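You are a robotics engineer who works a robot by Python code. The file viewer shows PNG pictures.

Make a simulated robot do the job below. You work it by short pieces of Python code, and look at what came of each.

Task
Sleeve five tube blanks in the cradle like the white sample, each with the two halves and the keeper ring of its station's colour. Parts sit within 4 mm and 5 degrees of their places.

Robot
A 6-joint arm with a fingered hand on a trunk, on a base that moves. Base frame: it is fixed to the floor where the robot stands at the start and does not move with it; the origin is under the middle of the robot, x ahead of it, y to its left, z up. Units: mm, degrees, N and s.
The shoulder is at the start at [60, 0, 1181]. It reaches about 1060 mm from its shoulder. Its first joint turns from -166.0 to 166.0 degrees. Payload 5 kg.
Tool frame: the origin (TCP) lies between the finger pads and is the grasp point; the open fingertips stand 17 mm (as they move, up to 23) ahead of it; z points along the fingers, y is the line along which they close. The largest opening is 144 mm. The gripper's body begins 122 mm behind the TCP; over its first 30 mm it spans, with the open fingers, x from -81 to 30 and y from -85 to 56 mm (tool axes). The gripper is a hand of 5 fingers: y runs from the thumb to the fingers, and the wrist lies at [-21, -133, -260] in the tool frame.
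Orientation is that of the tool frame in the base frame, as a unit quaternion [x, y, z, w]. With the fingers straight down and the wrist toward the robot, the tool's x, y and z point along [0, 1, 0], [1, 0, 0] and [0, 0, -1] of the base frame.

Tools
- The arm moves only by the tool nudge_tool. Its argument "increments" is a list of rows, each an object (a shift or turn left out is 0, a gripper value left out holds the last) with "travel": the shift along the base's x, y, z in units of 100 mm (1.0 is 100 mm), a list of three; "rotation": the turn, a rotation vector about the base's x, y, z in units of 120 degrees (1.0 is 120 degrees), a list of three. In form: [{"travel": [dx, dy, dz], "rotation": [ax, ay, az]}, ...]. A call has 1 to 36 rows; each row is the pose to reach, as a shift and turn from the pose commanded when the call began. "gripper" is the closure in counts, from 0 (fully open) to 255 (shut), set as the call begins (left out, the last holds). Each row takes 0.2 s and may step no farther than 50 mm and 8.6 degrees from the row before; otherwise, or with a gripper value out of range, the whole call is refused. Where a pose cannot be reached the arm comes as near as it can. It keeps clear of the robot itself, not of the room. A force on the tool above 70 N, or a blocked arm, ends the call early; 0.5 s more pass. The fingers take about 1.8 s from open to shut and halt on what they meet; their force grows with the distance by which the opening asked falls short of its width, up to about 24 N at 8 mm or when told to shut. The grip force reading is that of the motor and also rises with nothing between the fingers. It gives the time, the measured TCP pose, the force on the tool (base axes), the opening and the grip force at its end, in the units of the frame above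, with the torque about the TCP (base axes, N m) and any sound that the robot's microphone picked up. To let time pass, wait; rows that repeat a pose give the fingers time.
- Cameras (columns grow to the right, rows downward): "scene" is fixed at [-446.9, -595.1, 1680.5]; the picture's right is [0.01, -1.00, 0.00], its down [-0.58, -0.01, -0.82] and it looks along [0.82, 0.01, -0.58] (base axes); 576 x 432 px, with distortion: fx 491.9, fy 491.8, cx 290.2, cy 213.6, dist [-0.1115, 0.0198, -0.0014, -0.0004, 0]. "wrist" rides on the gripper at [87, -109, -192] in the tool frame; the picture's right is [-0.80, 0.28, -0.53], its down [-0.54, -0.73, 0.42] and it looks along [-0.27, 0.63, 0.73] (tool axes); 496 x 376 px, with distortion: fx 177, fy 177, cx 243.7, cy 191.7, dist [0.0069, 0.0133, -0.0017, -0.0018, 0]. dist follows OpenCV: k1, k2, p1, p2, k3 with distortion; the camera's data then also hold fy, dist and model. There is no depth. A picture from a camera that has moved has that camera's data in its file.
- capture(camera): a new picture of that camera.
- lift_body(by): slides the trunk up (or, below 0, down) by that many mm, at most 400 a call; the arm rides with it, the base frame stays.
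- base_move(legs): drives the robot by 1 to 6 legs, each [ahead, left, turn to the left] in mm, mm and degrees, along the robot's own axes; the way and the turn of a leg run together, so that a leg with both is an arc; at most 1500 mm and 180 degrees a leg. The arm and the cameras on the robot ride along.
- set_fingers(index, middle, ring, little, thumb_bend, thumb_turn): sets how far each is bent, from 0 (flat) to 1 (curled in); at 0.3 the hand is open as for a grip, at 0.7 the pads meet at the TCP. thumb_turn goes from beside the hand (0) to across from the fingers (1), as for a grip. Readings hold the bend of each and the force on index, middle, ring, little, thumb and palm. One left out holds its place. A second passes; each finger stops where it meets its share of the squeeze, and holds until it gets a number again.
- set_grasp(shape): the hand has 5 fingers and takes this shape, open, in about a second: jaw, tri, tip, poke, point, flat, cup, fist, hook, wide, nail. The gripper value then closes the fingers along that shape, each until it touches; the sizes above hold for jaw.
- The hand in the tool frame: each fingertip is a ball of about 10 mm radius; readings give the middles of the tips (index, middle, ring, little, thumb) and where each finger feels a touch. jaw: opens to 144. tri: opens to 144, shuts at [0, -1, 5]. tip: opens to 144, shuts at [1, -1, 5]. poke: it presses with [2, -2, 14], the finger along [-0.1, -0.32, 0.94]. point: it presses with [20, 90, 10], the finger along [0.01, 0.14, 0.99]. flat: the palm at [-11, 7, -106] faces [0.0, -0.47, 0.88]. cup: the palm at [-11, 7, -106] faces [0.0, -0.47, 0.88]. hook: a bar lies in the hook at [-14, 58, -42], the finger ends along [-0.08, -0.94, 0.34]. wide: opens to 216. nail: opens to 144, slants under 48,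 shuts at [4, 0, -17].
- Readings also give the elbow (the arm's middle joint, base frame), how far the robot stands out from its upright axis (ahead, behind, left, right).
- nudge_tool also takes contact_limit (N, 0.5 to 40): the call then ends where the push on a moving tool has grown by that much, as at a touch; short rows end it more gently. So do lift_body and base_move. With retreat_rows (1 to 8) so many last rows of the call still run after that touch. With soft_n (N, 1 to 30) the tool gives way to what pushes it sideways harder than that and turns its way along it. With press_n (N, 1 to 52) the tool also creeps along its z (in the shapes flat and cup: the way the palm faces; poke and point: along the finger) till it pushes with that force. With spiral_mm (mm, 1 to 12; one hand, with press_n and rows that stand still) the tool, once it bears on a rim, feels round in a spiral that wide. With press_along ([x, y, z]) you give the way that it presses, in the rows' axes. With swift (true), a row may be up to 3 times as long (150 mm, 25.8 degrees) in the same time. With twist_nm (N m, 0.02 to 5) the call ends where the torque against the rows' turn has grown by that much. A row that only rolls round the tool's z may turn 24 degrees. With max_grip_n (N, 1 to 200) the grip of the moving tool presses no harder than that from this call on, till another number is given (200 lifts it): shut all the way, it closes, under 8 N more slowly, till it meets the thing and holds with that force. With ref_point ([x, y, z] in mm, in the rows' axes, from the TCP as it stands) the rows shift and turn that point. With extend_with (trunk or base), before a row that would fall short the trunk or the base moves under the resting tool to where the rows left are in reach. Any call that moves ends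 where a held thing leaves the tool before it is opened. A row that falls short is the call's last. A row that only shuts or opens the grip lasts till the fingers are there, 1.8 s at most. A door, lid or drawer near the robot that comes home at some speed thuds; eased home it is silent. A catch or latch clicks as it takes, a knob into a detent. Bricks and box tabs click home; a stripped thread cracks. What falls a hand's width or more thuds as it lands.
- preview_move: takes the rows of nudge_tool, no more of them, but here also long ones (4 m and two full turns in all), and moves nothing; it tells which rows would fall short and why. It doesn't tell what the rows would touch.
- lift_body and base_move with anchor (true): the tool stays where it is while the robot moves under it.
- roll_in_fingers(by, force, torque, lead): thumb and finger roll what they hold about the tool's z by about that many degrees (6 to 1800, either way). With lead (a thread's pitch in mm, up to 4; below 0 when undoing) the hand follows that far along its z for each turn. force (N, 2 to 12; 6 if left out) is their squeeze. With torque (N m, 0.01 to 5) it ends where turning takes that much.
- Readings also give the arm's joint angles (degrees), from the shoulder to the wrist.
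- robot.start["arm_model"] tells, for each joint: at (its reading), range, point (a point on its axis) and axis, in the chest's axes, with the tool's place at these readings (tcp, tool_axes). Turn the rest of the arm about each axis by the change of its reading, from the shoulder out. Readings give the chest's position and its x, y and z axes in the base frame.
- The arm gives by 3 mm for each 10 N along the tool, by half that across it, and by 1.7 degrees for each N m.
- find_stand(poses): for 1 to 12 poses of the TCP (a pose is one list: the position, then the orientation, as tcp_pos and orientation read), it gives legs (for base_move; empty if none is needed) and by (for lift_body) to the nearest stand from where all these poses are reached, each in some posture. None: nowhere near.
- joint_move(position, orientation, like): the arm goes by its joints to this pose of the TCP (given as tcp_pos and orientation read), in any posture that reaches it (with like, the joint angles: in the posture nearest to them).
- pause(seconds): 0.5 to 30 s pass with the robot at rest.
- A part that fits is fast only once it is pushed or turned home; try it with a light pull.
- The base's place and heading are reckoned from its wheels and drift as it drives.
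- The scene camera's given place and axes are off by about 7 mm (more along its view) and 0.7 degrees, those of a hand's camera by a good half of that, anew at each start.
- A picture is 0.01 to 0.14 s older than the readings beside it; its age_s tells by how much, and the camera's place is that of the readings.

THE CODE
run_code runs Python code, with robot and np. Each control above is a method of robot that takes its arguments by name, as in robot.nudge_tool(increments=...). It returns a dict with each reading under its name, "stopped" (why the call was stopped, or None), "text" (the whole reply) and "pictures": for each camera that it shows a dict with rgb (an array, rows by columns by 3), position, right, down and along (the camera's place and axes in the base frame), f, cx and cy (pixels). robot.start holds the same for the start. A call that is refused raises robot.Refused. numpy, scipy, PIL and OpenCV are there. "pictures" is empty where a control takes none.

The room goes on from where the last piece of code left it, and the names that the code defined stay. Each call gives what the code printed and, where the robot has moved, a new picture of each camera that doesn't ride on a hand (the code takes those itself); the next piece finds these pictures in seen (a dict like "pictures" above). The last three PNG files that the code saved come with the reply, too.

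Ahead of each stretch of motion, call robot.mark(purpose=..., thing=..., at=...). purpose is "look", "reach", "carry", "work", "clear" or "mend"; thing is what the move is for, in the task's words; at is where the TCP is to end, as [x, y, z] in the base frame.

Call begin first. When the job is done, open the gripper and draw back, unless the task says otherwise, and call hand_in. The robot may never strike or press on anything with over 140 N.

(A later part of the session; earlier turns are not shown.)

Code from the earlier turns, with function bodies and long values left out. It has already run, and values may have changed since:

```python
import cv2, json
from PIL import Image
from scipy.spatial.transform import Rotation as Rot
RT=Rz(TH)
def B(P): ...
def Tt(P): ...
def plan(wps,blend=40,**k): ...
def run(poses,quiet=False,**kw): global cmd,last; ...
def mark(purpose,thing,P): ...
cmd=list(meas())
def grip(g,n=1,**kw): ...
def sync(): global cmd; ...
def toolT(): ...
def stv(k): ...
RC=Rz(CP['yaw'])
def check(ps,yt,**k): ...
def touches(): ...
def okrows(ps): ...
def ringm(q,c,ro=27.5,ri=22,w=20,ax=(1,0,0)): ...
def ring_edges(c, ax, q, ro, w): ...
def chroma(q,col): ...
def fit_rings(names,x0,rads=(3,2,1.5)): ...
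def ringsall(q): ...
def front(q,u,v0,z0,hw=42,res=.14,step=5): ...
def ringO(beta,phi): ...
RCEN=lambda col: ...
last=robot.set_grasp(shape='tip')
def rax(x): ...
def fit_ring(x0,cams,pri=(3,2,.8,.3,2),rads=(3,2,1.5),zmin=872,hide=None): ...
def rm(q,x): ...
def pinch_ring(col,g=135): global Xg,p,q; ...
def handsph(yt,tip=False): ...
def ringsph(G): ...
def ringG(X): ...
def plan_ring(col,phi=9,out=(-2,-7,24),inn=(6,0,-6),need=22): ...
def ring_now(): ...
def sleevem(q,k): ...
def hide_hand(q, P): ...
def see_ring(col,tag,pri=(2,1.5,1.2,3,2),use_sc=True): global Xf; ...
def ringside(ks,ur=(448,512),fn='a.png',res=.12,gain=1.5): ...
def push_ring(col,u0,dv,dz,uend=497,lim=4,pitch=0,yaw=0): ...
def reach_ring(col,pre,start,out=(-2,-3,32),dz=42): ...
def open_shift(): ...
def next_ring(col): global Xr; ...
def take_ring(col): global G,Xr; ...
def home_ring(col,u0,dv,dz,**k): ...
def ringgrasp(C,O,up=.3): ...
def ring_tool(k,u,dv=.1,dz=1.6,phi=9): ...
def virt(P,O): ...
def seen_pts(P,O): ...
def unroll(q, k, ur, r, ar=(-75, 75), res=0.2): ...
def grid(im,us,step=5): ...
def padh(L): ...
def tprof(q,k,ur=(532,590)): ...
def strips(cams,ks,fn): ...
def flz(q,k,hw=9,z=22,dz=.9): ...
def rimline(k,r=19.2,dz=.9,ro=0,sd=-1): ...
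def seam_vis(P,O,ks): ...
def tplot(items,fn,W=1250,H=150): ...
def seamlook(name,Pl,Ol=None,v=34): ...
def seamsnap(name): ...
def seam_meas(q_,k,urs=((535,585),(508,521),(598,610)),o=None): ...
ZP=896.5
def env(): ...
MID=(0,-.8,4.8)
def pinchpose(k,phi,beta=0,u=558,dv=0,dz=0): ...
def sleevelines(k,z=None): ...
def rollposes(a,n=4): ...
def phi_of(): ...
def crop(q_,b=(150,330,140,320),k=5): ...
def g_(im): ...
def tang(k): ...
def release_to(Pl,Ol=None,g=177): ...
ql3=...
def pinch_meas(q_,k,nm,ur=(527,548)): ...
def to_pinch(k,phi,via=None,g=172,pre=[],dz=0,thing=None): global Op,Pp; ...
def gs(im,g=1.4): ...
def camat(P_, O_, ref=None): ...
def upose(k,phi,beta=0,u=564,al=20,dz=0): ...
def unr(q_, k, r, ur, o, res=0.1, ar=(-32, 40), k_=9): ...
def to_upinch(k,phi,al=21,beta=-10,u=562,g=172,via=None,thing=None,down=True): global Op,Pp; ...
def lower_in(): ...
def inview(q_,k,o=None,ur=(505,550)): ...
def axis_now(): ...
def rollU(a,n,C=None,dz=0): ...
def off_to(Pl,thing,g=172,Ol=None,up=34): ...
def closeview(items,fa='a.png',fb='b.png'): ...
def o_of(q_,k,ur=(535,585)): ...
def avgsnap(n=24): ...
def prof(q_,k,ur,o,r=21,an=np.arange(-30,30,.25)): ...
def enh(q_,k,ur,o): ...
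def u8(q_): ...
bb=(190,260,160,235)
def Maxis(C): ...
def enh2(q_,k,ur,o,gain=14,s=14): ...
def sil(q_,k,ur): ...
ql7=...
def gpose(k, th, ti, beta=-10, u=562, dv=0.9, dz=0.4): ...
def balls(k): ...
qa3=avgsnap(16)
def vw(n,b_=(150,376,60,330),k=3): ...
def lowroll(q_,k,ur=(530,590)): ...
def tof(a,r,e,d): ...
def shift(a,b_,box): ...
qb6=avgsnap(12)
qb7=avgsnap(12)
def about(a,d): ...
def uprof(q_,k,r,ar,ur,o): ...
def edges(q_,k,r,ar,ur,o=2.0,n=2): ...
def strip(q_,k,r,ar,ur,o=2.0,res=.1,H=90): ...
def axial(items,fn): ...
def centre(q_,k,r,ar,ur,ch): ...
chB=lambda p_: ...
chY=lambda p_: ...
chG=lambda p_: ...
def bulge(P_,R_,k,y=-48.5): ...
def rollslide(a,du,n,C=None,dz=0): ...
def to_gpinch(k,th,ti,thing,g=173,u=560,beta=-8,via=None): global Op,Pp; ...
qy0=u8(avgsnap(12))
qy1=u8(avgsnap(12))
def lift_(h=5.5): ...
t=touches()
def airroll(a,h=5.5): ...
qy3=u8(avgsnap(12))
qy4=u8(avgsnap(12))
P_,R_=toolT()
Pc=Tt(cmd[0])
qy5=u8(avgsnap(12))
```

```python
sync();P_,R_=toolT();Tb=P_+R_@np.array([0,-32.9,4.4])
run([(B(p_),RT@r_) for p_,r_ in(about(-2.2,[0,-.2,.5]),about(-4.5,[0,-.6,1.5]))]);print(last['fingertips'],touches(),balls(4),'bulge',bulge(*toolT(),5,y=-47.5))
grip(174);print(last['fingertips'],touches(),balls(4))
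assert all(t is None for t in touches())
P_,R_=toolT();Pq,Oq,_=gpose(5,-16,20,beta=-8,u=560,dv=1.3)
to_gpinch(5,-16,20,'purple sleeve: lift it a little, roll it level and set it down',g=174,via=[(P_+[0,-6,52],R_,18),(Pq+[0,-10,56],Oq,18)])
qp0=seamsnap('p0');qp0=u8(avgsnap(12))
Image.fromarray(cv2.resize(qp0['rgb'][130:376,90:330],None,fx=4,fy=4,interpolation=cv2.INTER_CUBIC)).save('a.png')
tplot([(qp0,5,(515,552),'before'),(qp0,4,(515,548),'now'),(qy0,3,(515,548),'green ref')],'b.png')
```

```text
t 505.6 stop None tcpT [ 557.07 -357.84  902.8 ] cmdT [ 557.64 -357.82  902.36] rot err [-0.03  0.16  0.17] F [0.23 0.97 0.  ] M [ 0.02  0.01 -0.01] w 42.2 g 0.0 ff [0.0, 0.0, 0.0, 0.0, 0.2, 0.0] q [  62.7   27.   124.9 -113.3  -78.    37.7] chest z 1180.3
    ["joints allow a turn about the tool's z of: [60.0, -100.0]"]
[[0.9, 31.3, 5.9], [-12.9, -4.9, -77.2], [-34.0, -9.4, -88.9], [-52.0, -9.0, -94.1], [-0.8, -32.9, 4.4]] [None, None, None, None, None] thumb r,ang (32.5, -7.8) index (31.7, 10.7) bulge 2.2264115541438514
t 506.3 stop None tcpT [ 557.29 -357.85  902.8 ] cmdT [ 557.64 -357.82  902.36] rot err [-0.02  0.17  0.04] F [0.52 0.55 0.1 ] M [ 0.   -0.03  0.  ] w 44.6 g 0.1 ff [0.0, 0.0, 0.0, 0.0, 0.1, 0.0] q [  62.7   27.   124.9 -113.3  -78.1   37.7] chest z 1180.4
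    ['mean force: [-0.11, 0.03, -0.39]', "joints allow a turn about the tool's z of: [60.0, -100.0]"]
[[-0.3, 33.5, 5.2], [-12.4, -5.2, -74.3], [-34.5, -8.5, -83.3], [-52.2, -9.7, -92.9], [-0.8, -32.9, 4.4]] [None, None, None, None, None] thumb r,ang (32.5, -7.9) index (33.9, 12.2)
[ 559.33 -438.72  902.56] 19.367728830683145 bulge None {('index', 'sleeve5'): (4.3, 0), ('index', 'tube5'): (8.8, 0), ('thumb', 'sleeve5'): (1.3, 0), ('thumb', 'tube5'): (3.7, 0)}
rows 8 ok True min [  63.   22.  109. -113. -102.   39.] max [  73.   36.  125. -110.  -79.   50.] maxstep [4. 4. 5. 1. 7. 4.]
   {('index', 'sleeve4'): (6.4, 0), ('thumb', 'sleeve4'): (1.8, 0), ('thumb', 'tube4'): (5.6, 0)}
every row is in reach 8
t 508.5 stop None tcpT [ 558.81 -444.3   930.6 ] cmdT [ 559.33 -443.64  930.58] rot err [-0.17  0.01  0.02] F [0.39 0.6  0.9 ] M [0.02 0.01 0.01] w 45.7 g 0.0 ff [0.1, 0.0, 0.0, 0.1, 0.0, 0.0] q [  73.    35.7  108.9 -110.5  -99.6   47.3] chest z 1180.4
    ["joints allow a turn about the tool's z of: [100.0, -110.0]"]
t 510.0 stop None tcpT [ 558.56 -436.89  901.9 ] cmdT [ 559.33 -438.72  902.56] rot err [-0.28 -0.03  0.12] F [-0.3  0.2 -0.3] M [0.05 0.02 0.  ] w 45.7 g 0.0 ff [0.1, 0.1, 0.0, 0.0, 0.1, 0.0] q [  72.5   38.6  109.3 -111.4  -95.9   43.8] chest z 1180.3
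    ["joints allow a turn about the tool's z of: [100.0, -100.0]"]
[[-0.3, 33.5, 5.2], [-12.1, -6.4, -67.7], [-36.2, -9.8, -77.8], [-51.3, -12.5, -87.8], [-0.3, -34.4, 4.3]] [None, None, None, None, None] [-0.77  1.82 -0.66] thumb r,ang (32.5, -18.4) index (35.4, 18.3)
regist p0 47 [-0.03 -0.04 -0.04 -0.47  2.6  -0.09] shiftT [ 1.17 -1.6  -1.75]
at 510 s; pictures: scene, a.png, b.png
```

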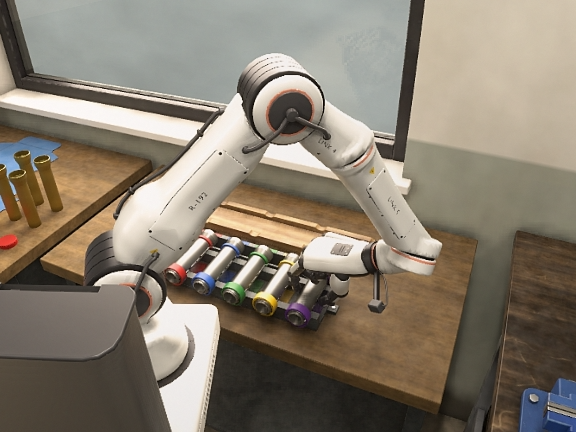

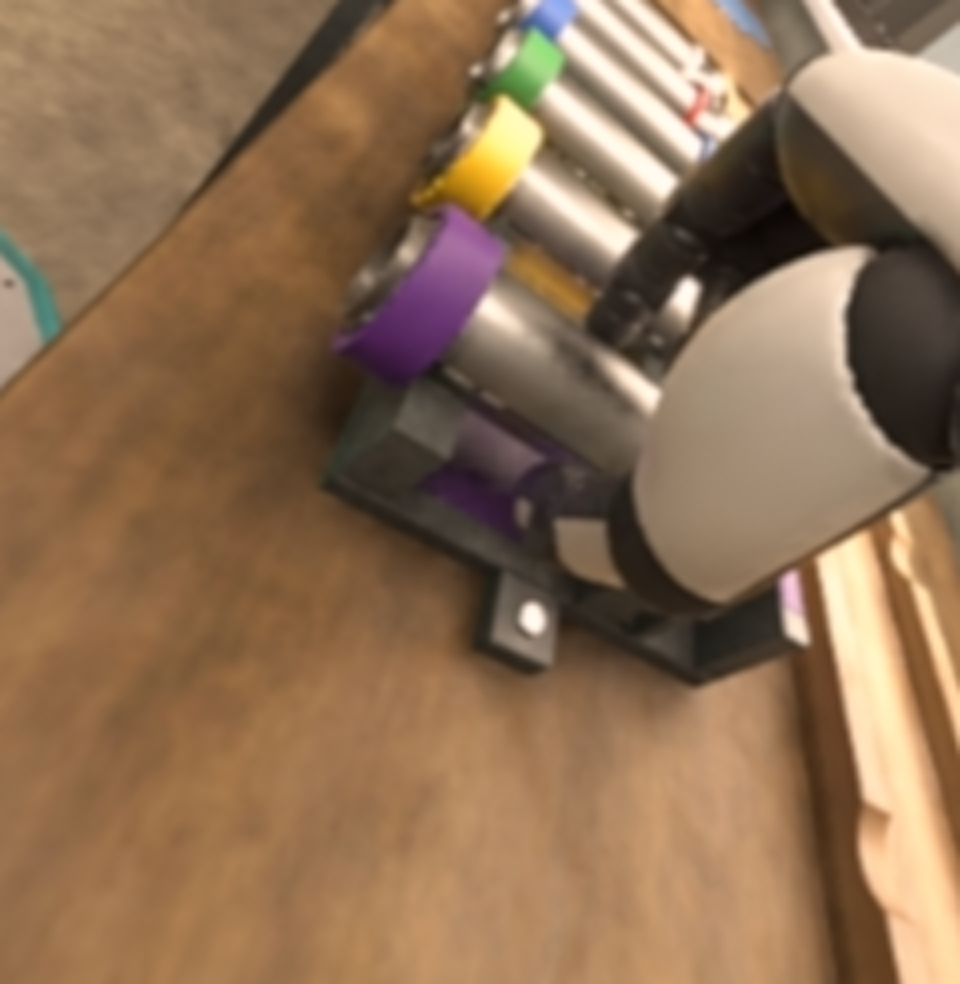

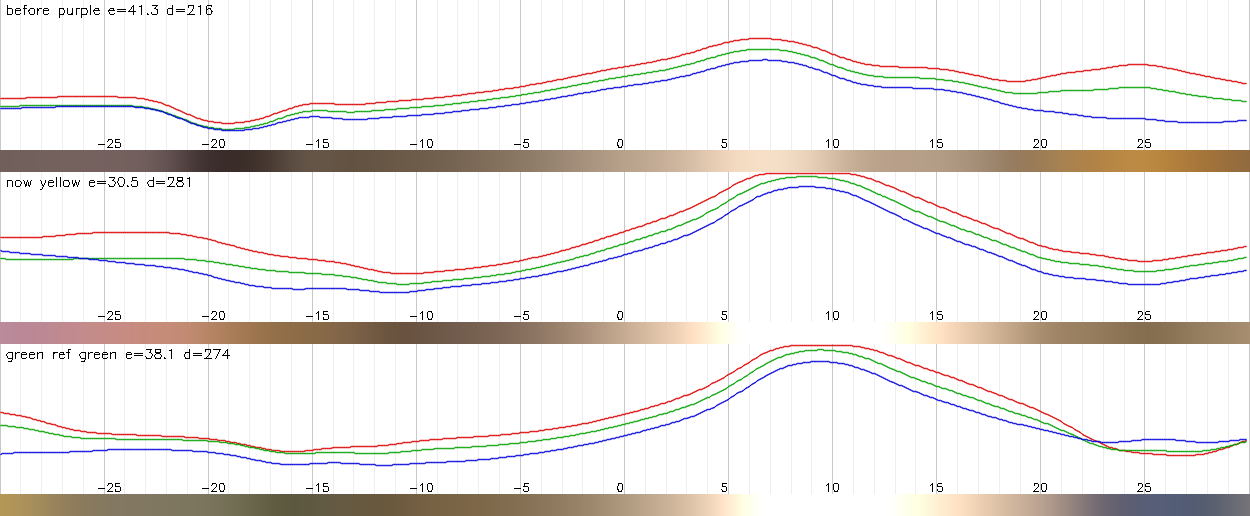

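```python
grip(255,max_grip_n=24);print(last['fingertips'],touches(),phi_of());tang(5);print(balls(5))
qp1=seamsnap('p1');qp1=u8(avgsnap(12))
t=touches()
if t[0] is not None and t[4] is not None:
    lift_()
    qp2=seamsnap('p2');qp2=u8(avgsnap(12))
    Image.fromarray(gs(np.concatenate([crop(u8(x),bb,7) for x in(qp0,qp1,qp2)],1),1.7)).save('a.png')
```

```text
t 511.5 stop None tcpT [ 558.77 -437.13  901.8 ] cmdT [ 559.33 -438.72  902.56] rot err [0.27 0.19 0.17] F [-0.56 -0.46  0.4 ] M [0.03 0.03 0.03] w 35.5 g 23.3 ff [21.1, 0.1, 0.0, 0.0, 22.4, 0.1] q [  72.5   39.1  108.8 -111.2  -96.5   44.2] chest z 1180.1
    ['mean force: [-0.36, -0.5, -0.11]', 'touch: [[-0.1, 18.7, 5.5], -, -, -, [0.0, -22.5, 3.7]]', "joints allow a turn about the tool's z of: [100.0, -100.0]"]
[[0.2, 26.2, 4.9], [-12.1, -4.5, -78.2], [-35.1, -9.3, -87.8], [-52.5, -9.1, -97.2], [0.5, -29.8, 3.6]] [[-0.1, 18.7, 5.5], None, None, None, [0.0, -22.5, 3.7]] 19.636976004124882
[559.63  20.79   6.46] 21.8 17.3
[559.27 -18.61  -5.71] 19.5 -17.1
thumb r,ang (28.1, -17.7) index (27.9, 19.1)
regist p1 55 [-0.07 -0.03 -0.05  0.08  2.14  0.1 ] shiftT [ 1.36 -1.14 -1.2 ]
t 512.7 stop None tcpT [ 559.09 -437.1   906.6 ] cmdT [ 559.33 -438.72  908.06] rot err [0.13 0.15 0.29] F [-0.1  -0.26 -7.7 ] M [ 0.01 -0.06  0.08] w 34.9 g 23.9 ff [19.7, 0.1, 0.1, 0.0, 23.2, 0.0] q [  72.4   38.6  108.9 -111.1  -96.8   44.6] chest z 1180.1
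    ['mean force: [-0.59, -0.93, -7.43]', 'touch: [[-0.5, 19.1, 5.6], -, -, -, [0.5, -21.7, 3.6]]', "joints allow a turn about the tool's z of: [100.0, -100.0]"]
[[0.1, 25.5, 5.3], [-11.6, -3.1, -84.0], [-36.2, -7.0, -93.2], [-52.1, -7.4, -99.7], [0.5, -29.8, 3.6]] [[-0.5, 19.1, 5.6], None, None, None, [0.5, -21.7, 3.6]] [0.32 0.03 4.8 ]
regist p2 53 [ 0.05 -0.26 -0.05 -0.16 -0.48 -0.13] shiftT [-0.44  0.16  0.22]
at 513 s; pictures: scene, a.png
```

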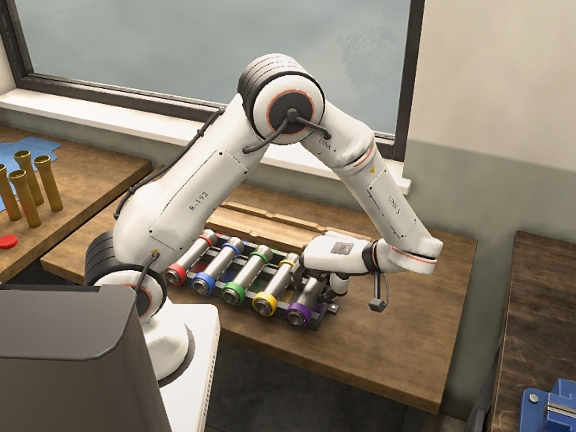

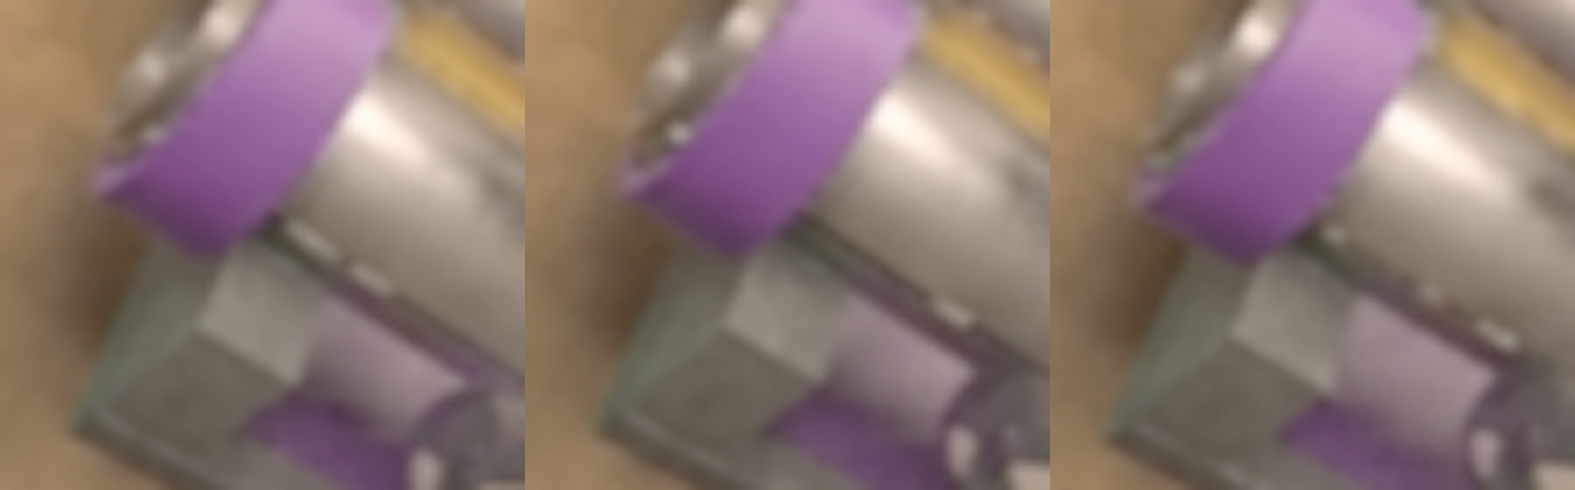

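```python
airroll(6.2);print(balls(5))
qp3=seamsnap('p3');qp3=u8(avgsnap(12))
P_,R_=toolT();mark('clear','purple sleeve',P_)
grip(255,max_grip_n=3);grip(171);print(last['fingertips'],touches(),balls(5))
qp4=seamsnap('p4');qp4=u8(avgsnap(16))
Image.fromarray(gs(np.concatenate([crop(u8(x),bb,7) for x in(qp0,qp3,qp4)],1),1.7)).save('a.png')
tplot([(qp0,5,(515,552),'before'),(qp3,5,(515,552),'set down'),(qp4,5,(515,556),'open'),(qp4,5,(494,506),'ring'),(qp0,5,(494,506),'ring before')],'b.png')
```

```text
t 514.8 stop None tcpT [ 560.44 -438.48  902.3 ] cmdT [ 559.33 -439.23  902.9 ] rot err [ 0.21 -0.05  0.06] F [1.61 0.8  0.8 ] M [ 0.02 -0.01  0.05] w 34.8 g 23.7 ff [22.4, 0.0, 0.0, 0.1, 21.8, 0.0] q [  74.1   43.7  104.8 -106.6 -104.3   46.9] chest z 1180.2
    ['mean force: [1.17, -0.04, -0.2]', 'touch: [[-0.3, 19.3, 5.8], -, -, -, [0.0, -22.8, 3.5]]', "joints allow a turn about the tool's z of: [120.0, -110.0]"]
6.270940055189929 [[0.9, 25.8, 5.3], [-11.6, -3.1, -84.0], [-36.2, -7.0, -93.2], [-52.1, -7.4, -99.7], [0.5, -29.8, 3.6]] [[-0.3, 19.3, 5.8], None, None, None, [0.0, -22.8, 3.5]]
thumb r,ang (28.7, -22.2) index (27.0, 25.9)
regist p3 52 [ 0.4   0.02  0.   -0.07 -0.1  -0.2 ] shiftT [-0.19 -0.12  0.08]
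t 515.5 stop None tcpT [ 560.25 -438.78  902.3 ] cmdT [ 559.33 -439.23  902.9 ] rot err [ 0.23 -0.16  0.04] F [ 1.6  -0.18  0.5 ] M [-0.01  0.01 -0.06] w 35.3 g 5.4 ff [8.2, 0.1, 0.1, 0.1, 8.2, 0.0] q [  74.1   43.7  104.8 -106.6 -104.3   47. ] chest z 1180.2
    ['mean force: [1.2, -0.44, 0.52]', 'touch: [[-0.3, 20.1, 6.1], -, -, -, [-0.2, -21.7, 4.0]]', "joints allow a turn about the tool's z of: [120.0, -110.0]"]
t 517.1 stop None tcpT [ 559.95 -438.58  902.2 ] cmdT [ 559.33 -439.23  902.9 ] rot err [ 0.23 -0.16  0.04] F [ 0.62 -0.17 -0.6 ] M [-0.01 -0.    0.01] w 45.7 g 0.1 ff [0.1, 0.0, 0.1, 0.0, 0.0, 0.1] q [  74.1   43.7  104.9 -106.7 -104.3   46.9] chest z 1180.2
    ['mean force: [0.35, -0.41, 0.07]', "joints allow a turn about the tool's z of: [120.0, -110.0]"]
[[0.0, 34.1, 5.9], [-11.2, -4.0, -72.2], [-35.1, -9.7, -81.5], [-52.4, -13.5, -90.4], [-1.0, -34.9, 4.8]] [None, None, None, None, None] thumb r,ang (33.9, -24.5) index (35.1, 25.0)
regist p4 56 [ 0.32  0.12  0.02  0.02 -0.12 -0.27] shiftT [-0.16 -0.17  0.17]
at 517 s; pictures: scene, a.png, b.png
```

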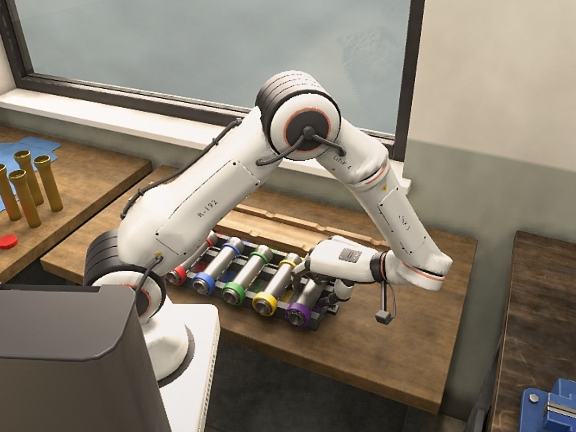

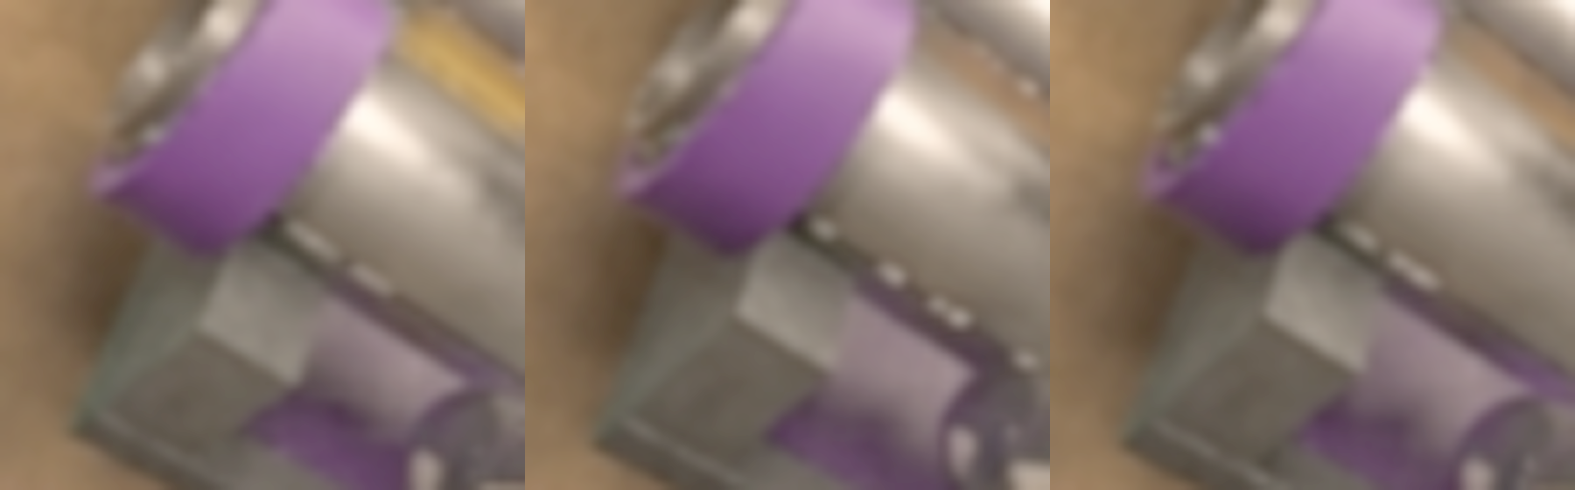

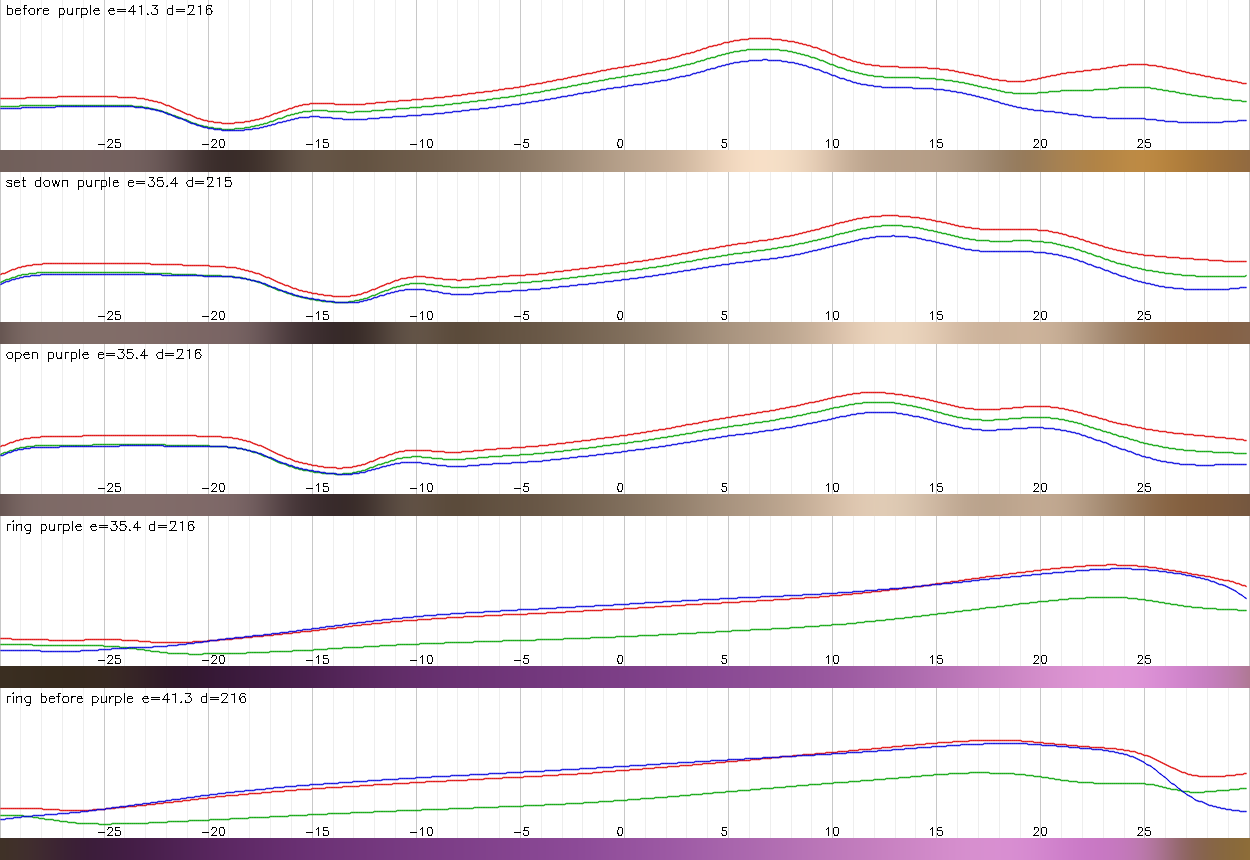

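```python
print(MID, toolT(), phi_of(), balls(5), last['fingertips'])
```

```text
(0, -0.8, 4.8) (array([ 559.95, -438.58,  902.2 ]), array([[-0.99,  0.  ,  0.14],
       [ 0.06,  0.9 ,  0.43],
       [-0.13,  0.44, -0.89]])) 25.793850474631522 thumb r,ang (33.9, -24.5) index (35.1, 25.0) [[0.0, 34.1, 5.9], [-11.2, -4.0, -72.2], [-35.1, -9.7, -81.5], [-52.4, -13.5, -90.4], [-1.0, -34.9, 4.8]]
at 517 s; pictures: none, as the robot has not moved
```

```python
qp0=seamsnap('w.png')
sync();P_,R_=toolT()
Pp,Op=upose(5,9.5,-6,u=562,al=19);Pp=Pp+[0,1.2,0]
C=np.array([560,stv(5)+1.3,ZP+.4])
ps=rollU(-8,2,C=C)
Pm,Rm=Tt(ps[-1][0]),RT.T@ps[-1][1]
ps=plan([(Pm+[0,0,1.5],Rm,4),(Pp,Op)],v=8,w=5,v0=5,v1=4)
f=np.array(last['fingertips'])
for p_,r_ in ps:
    P1=Tt(p_);R1=RT.T@r_
    o=[]
    for j in(4,0):
        w=P1+R1@f[j]-[0,stv(5)+1.3,ZP+.4];o.append((round(np.hypot(w[1],w[2]),1),round(np.degrees(np.arctan2(w[2],abs(w[1]))),1)))
    print(P1,o)
print(Pp,okrows(ps));check(ps,35,thr=6,tip=True)
```

```text
regist w.png 53 [ 0.45  0.02  0.01 -0.1  -0.04 -0.27] shiftT [-0.2  -0.21  0.05]
[ 559.95 -438.21  903.01] [(np.float64(33.6), np.float64(-19.4)), (np.float64(35.4), np.float64(22.2))]
[ 560.07 -437.93  904.39] [(np.float64(33.5), np.float64(-12.5)), (np.float64(35.6), np.float64(19.7))]
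[ 560.88 -438.49  908.25] [(np.float64(34.3), np.float64(-1.5)), (np.float64(35.8), np.float64(21.6))]
[ 561.5  -438.92  911.13] [(np.float64(35.6), np.float64(6.2)), (np.float64(35.7), np.float64(23.2))]
every row is in reach 4
[ 561.5  -438.92  911.13] True
rows 4 ok True min [  69.   32.  107. -118. -100.   43.] max [  73.   41.  114. -109.  -86.   45.] maxstep [2. 4. 3. 3. 6. 2.]
   {('thumb', 'sleeve5'): (1.6, 1), ('thumb', 'tube5'): (4.2, 0)}
at 517 s; pictures: scene, a.png
```

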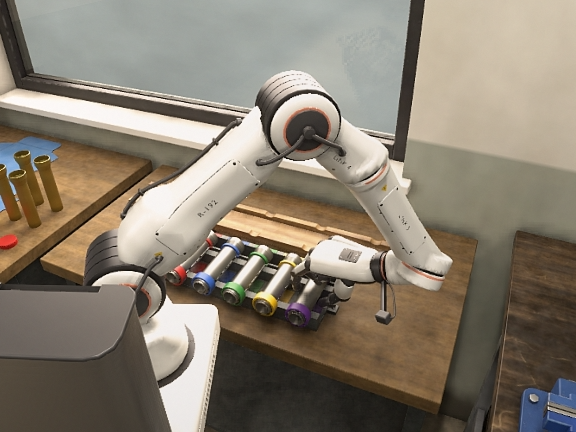

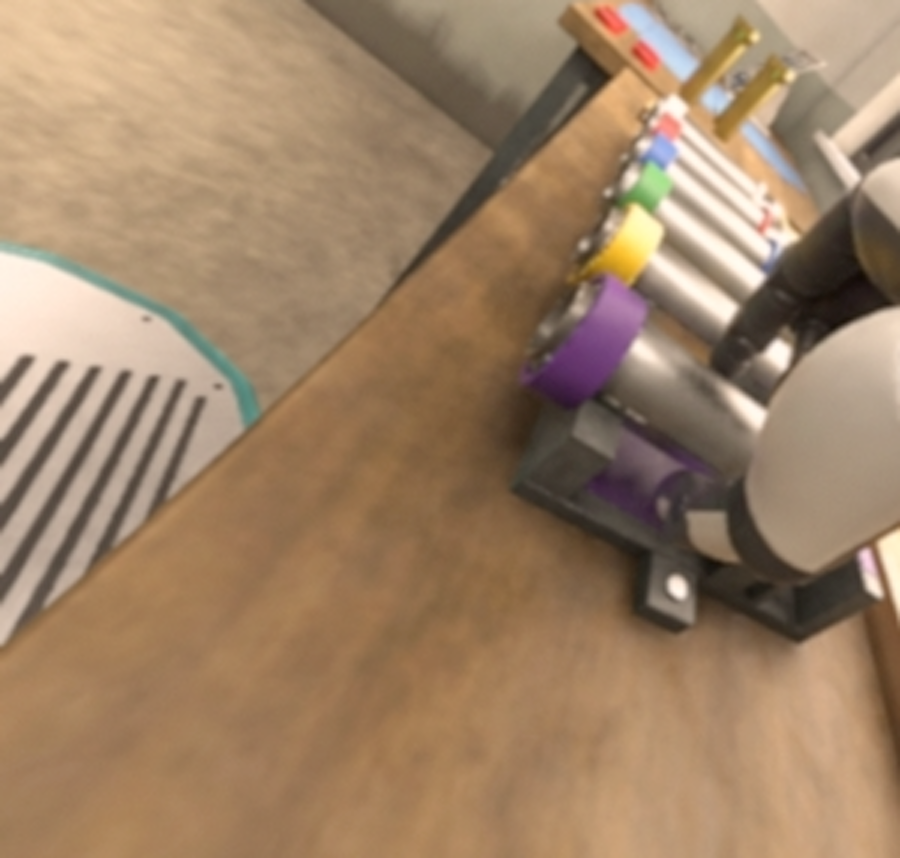

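```python
mark('mend','purple upper half: roll it level like the sample',Pp)
run(ps,contact_limit=3)
print(last['stopped'],toolT()[0]-Pp,phi_of(),balls(5),touches())
if not last['stopped'] and all(t is None for t in touches()):
    grip(255,max_grip_n=11);print(last['fingertips'],touches());tang(5);print(balls(5),axis_now()-[0,stv(5),ZP])
qp1=seamsnap('w.png')
```

```text
t 518.4 stop None tcpT [ 561.22 -438.25  912.8 ] cmdT [ 561.5  -438.92  911.13] rot err [-0.36 -0.07 -0.34] F [-0.17  0.14  0.4 ] M [ 0.02 -0.   -0.06] w 46.1 g 0.1 ff [0.1, 0.0, 0.1, 0.0, 0.0, 0.1] q [  68.7   31.   114.1 -118.3  -85.4   44.6] chest z 1180.1
    ["joints allow a turn about the tool's z of: [90.0, -90.0]"]
None [-0.28  0.66  1.67] 9.142287005910424 thumb r,ang (35.1, 8.2) index (36.9, 24.9) [None, None, None, None, None]
t 519.7 stop None tcpT [ 561.55 -438.    912.4 ] cmdT [ 561.5  -438.92  911.13] rot err [-0.09 -0.24 -0.34] F [-0.34  1.05  0.7 ] M [ 0.03 -0.03 -0.01] w 32.9 g 11.1 ff [10.3, 0.0, 0.0, 0.0, 9.6, 0.0] q [  68.7   31.2  114.  -118.2  -85.5   44.6] chest z 1180.2
    ['mean force: [0.07, 0.3, 0.6]', 'touch: [[-0.1, 19.2, 7.5], -, -, -, [1.1, -19.7, 8.6]]', "joints allow a turn about the tool's z of: [90.0, -90.0]"]
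[[-0.3, 25.9, 5.8], [-12.0, -6.2, -74.6], [-35.6, -9.8, -84.5], [-51.2, -10.3, -93.7], [-0.5, -28.5, 3.1]] [[-0.1, 19.2, 7.5], None, None, None, [1.1, -19.7, 8.6]]
[562.61  20.63  11.7 ] 23.7 29.6
[561.25 -17.54   4.13] 18.0 13.2
thumb r,ang (29.5, 15.4) index (29.3, 28.8) [561.93   3.08   0.16]
regist w.png 60 [-0.67  0.06  0.04  1.33 -0.38  0.34] shiftT [0.88 0.72 0.86]
at 520 s; pictures: scene, a.png
```

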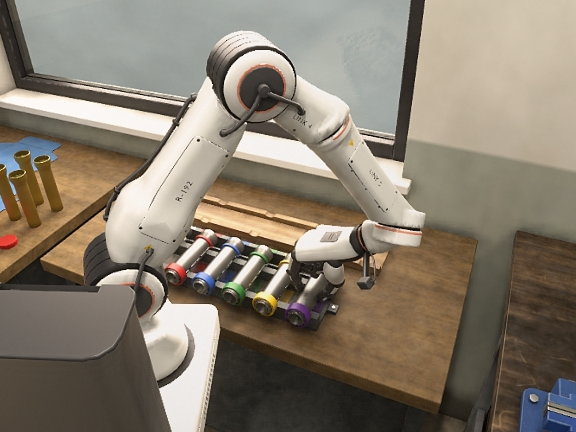

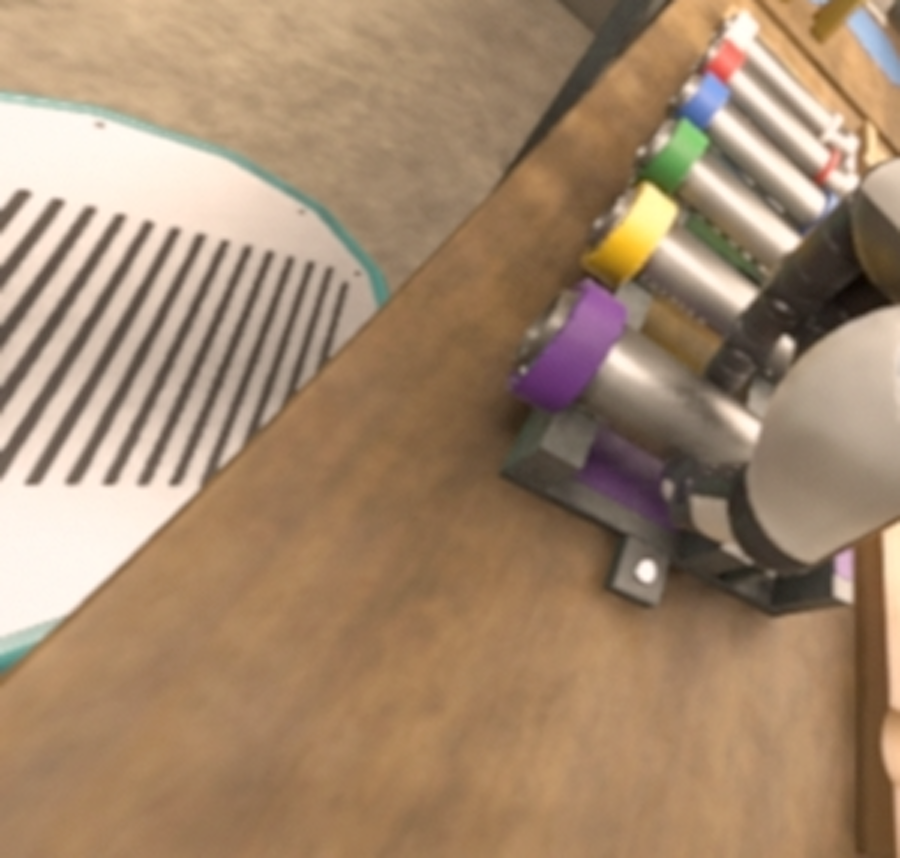

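```python
qp1a=avgsnap(16)
def crop(q_,box,s):
    im=np.clip(q_['rgb'].astype(np.float32)*1.5,0,255).astype(np.uint8)[box[1]:box[3],box[0]:box[2]]
    return cv2.resize(im,None,fx=s,fy=s,interpolation=cv2.INTER_CUBIC)
Image.fromarray(np.concatenate([crop(qp0,(170,180,270,265),7),crop(qp1a,(170,180,270,265),7)],1)).save('a.png')
```

```text
at 520 s; pictures: a.png
```

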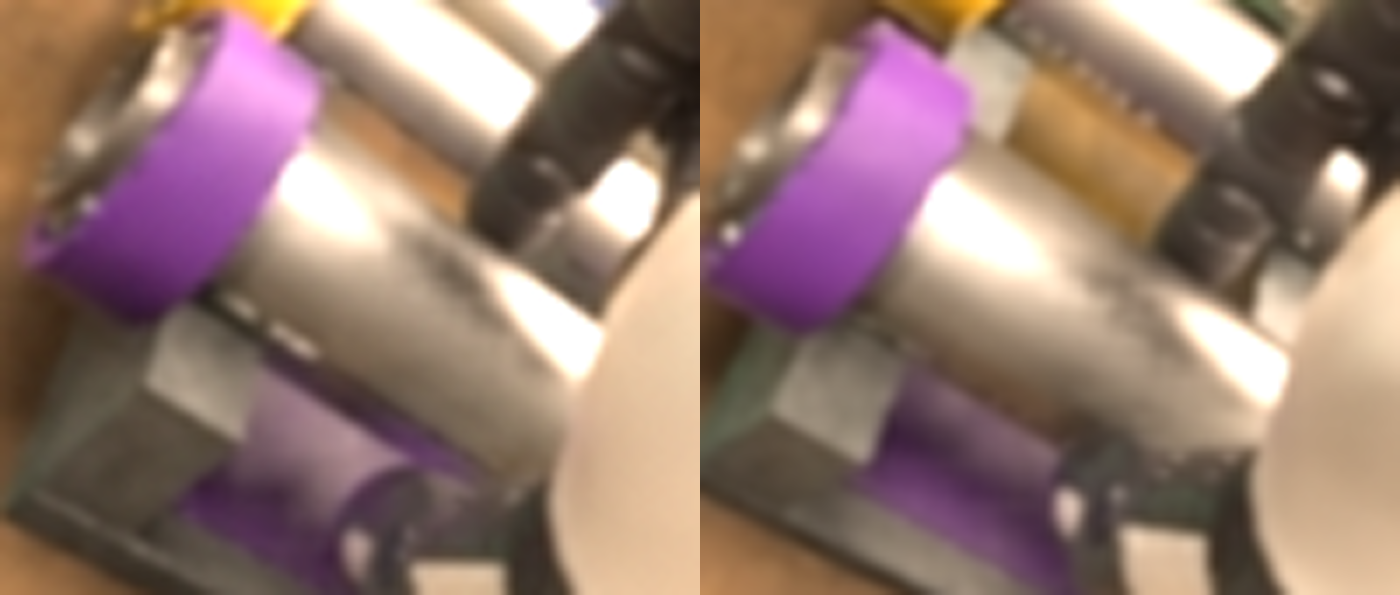

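```python
tplot([(qp0,5,(510,540),'open'),(qp1a,5,(510,540),'pinch'),(qp1a,5,(508,522),'pinch near'),(qp1a,5,(524,540),'pinch mid')],'a.png')
for q_ in(qp0,qp1a):
    ts,pr,tt,e,s_=tprof(q_,5,(510,540));print(e,s_,[(a,round(tt(a),1)) for a in(-15,-10,-7.5,-5,0,5,7.5,10,15)],sil(q_,5,(510,535)))
```

```text
35.37221644217511 21.100422798416304 [(-15, np.float64(-16.8)), (-10, np.float64(-15.6)), (-7.5, np.float64(-15.0)), (-5, np.float64(-14.3)), (0, np.float64(-12.9)), (5, np.float64(-11.3)), (7.5, np.float64(-10.5)), (10, np.float64(-9.6)), (15, np.float64(-7.8))] (np.float64(21.0), np.float64(-17.6))
53.51449600115473 21.089876032203083 [(-15, np.float64(-19.7)), (-10, np.float64(-19.1)), (-7.5, np.float64(-18.8)), (-5, np.float64(-18.3)), (0, np.float64(-17.4)), (5, np.float64(-16.3)), (7.5, np.float64(-15.7)), (10, np.float64(-15.1)), (15, np.float64(-13.7))] (np.float64(21.4), np.float64(-20.9))
at 520 s; pictures: a.png
```

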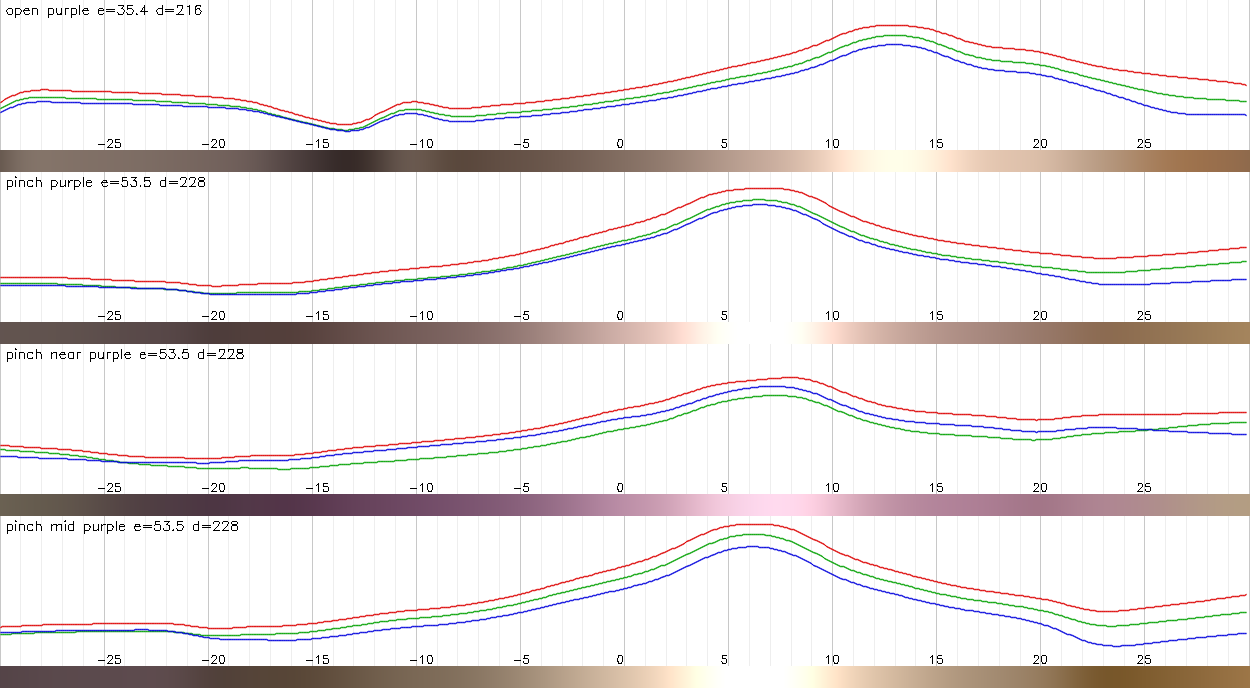

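```python
C=axis_now();C[2]=ZP+.3;C[1]=stv(5)+2.6
ps=rollU(-10,4,C=C,dz=-.3)
mark('mend','purple upper half: roll it level like the sample',Tt(ps[-1][0]))
run(ps);print(last['fingertips'],touches());tang(5);print(balls(5),phi_of())
qp2=avgsnap(1)
```

```text
t 520.9 stop None tcpT [ 560.19 -435.87  913.3 ] cmdT [ 561.55 -435.26  912.23] rot err [ 0.04  0.56 -0.01] F [0.08 0.58 2.7 ] M [ 0.03 -0.02  0.  ] w 31.7 g 11.1 ff [11.3, 0.0, 0.0, 0.0, 10.4, 0.0] q [  64.5   24.5  120.  -124.9  -73.5   44.1] chest z 1180.3
    ['touch: [[0.0, 18.4, 8.1], -, -, -, [-0.3, -19.9, 7.3]]', "joints allow a turn about the tool's z of: [70.0, -80.0]"]
[[0.2, 25.6, 5.4], [-12.3, -2.8, -83.9], [-34.8, -6.5, -92.9], [-52.2, -8.5, -101.3], [-0.5, -28.5, 3.1]] [[0.0, 18.4, 8.1], None, None, None, [-0.3, -19.9, 7.3]]
[561.14  20.93   8.56] 22.6 22.3
[561.07 -17.36   9.76] 19.9 29.3
thumb r,ang (30.4, 26.6) index (28.9, 21.8) -0.5522887546832145
at 521 s; pictures: scene
```

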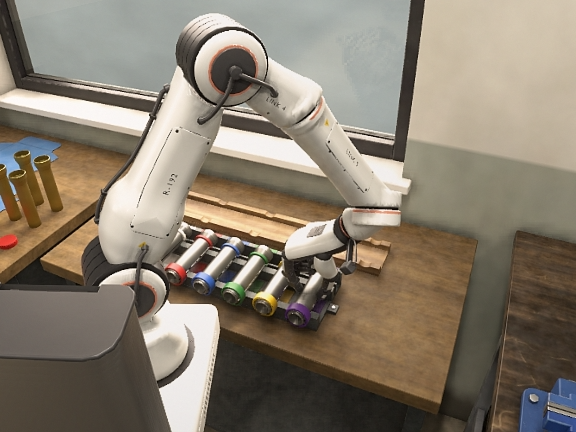

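```python
ok=off_to([647,stv(5)+46,988],'purple upper half')
if ok:
    qm1=seamsnap('w.png')
    for k in(5,4,3): print(k,sil(qm1,k,(535,585)));seam_meas(qm1,k)
```

```text
t 522.4 stop None tcpT [ 560.13 -436.22  912.8 ] cmdT [ 561.55 -435.26  912.23] rot err [ 0.05  0.56 -0.12] F [ 0.01  0.98 -0.8 ] M [ 0.   -0.01 -0.02] w 46.0 g 0.1 ff [0.0, 0.0, 0.0, 0.0, 0.0, 0.0] q [  64.6   24.6  120.  -124.9  -73.5   44.1] chest z 1180.4
    ['mean force: [0.3, 0.14, 0.66]', "joints allow a turn about the tool's z of: [70.0, -80.0]"]
[[-0.6, 33.8, 6.4], [-11.6, -5.4, -72.9], [-35.4, -9.6, -81.3], [-51.3, -11.6, -90.9], [-0.8, -34.5, 4.5]] [None, None, None, None, None]
rows 11 ok True min [  65.   21.   89. -125. -134.   45.] max [ 66.  50. 120. -79. -75.  80.] maxstep [1. 4. 5. 7. 8. 5.]
   {('thumb', 'sleeve5'): (4.7, 0)}
every row is in reach 11
t 525.1 stop None tcpT [ 649.02 -393.36  987.1 ] cmdT [ 647.   -392.48  988.  ] rot err [-0.28 -0.26  0.12] F [ 0.07 -0.41 -0.2 ] M [0.02 0.03 0.01] w 45.9 g 0.2 ff [0.0, 0.1, 0.0, 0.0, 0.0, 0.0] q [  65.    50.4   88.4  -79.3 -133.7   79.3] chest z 1180.6
    ["joints allow a turn about the tool's z of: [130.0, -210.0]"]
regist w.png 153 [-0.08  0.01 -0.    0.2  -0.48 -1.18] shiftT [-0.48 -1.01  0.64]
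5 (np.float64(23.0), np.float64(-17.6))
purple e45.0 top 23.0 bot -18.4 o 2.30  [upper edge,dip,rim,lower edge] [[3.2, 0.3, -5.5, -18.6], [3.6, 1.4, -5.5, -18.6], [4.0, 1.4, -3.8, -4.2]]
4 (np.float64(23.2), np.float64(-19.5))
yellow e33.9 top 23.2 bot -19.5 o 1.85  [upper edge,dip,rim,lower edge] [[8.4, 5.8, -3.3, -3.6], [7.3, 4.0, -1.6, -1.9], [7.0, 3.1, -2.6, -2.9]]
3 (np.float64(23.5), np.float64(-17.6))
green  e26.8 top 23.5 bot -21.5 o 1.00  [upper edge,dip,rim,lower edge] [[7.6, 2.6, -7.4, -15.6], [7.4, 2.0, -6.1, -14.1], [6.5, 0.9, -10.0, -18.6]]
at 525 s; pictures: scene, a.png
```

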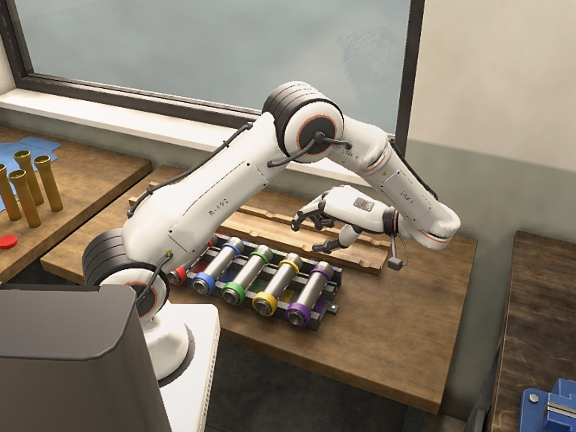

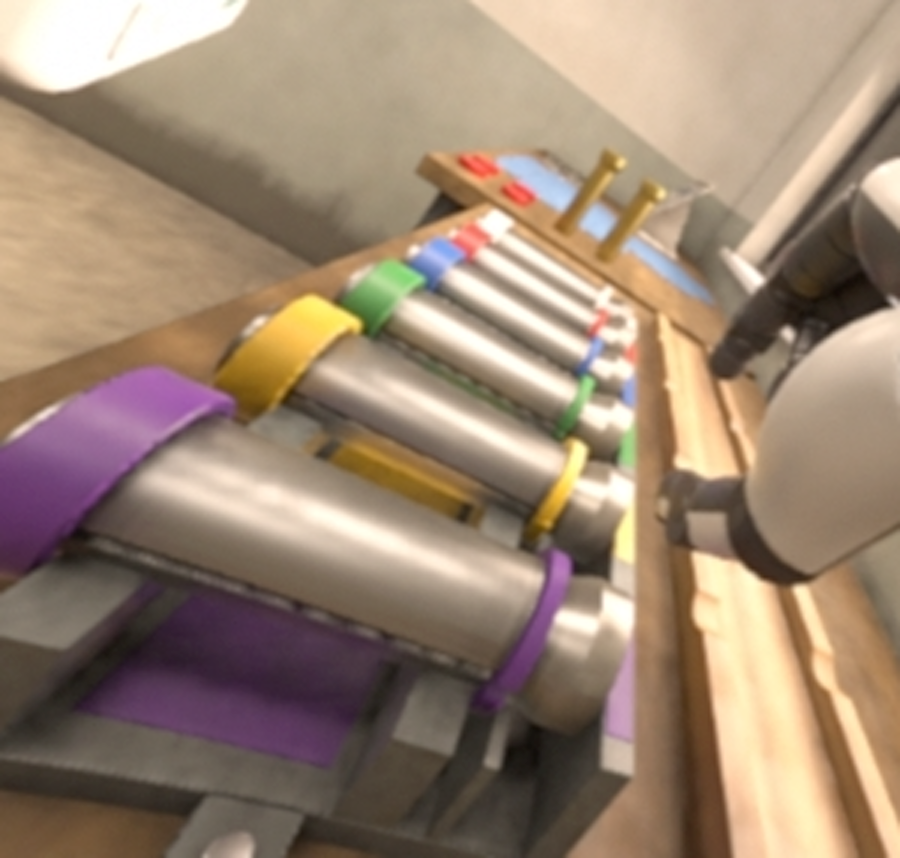

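```python
qm1a=avgsnap(24)
for k in(5,4):
    for ur in((515,530),(535,560),(560,585),(595,610)): print(k,ur,sil(qm1a,k,ur))
tplot([(qm1a,5,(535,585),'now'),(qm1a,5,(560,590),'now far'),(qm1a,4,(535,585),'now'),(ql3,2,(535,585),'ref blue'),(ql7,0,(535,585),'sample')],'b.png')
closeview([(ql7,0,1.95),(u8(qm1a),5,2.0),(u8(qm1a),4,1.85)])
```

```text
5 (515, 530) (np.float64(21.0), np.float64(-18.3))
5 (535, 560) (np.float64(23.0), np.float64(-17.6))
5 (560, 585) (np.float64(22.9), np.float64(-18.4))
5 (595, 610) (np.float64(21.0), np.float64(-18.3))
4 (515, 530) (np.float64(24.4), np.float64(-17.6))
4 (535, 560) (np.float64(23.2), np.float64(-19.5))
4 (560, 585) (np.float64(23.1), np.float64(-19.6))
4 (595, 610) (np.float64(22.7), np.float64(-17.6))
at 525 s; pictures: b.png, a.png
```

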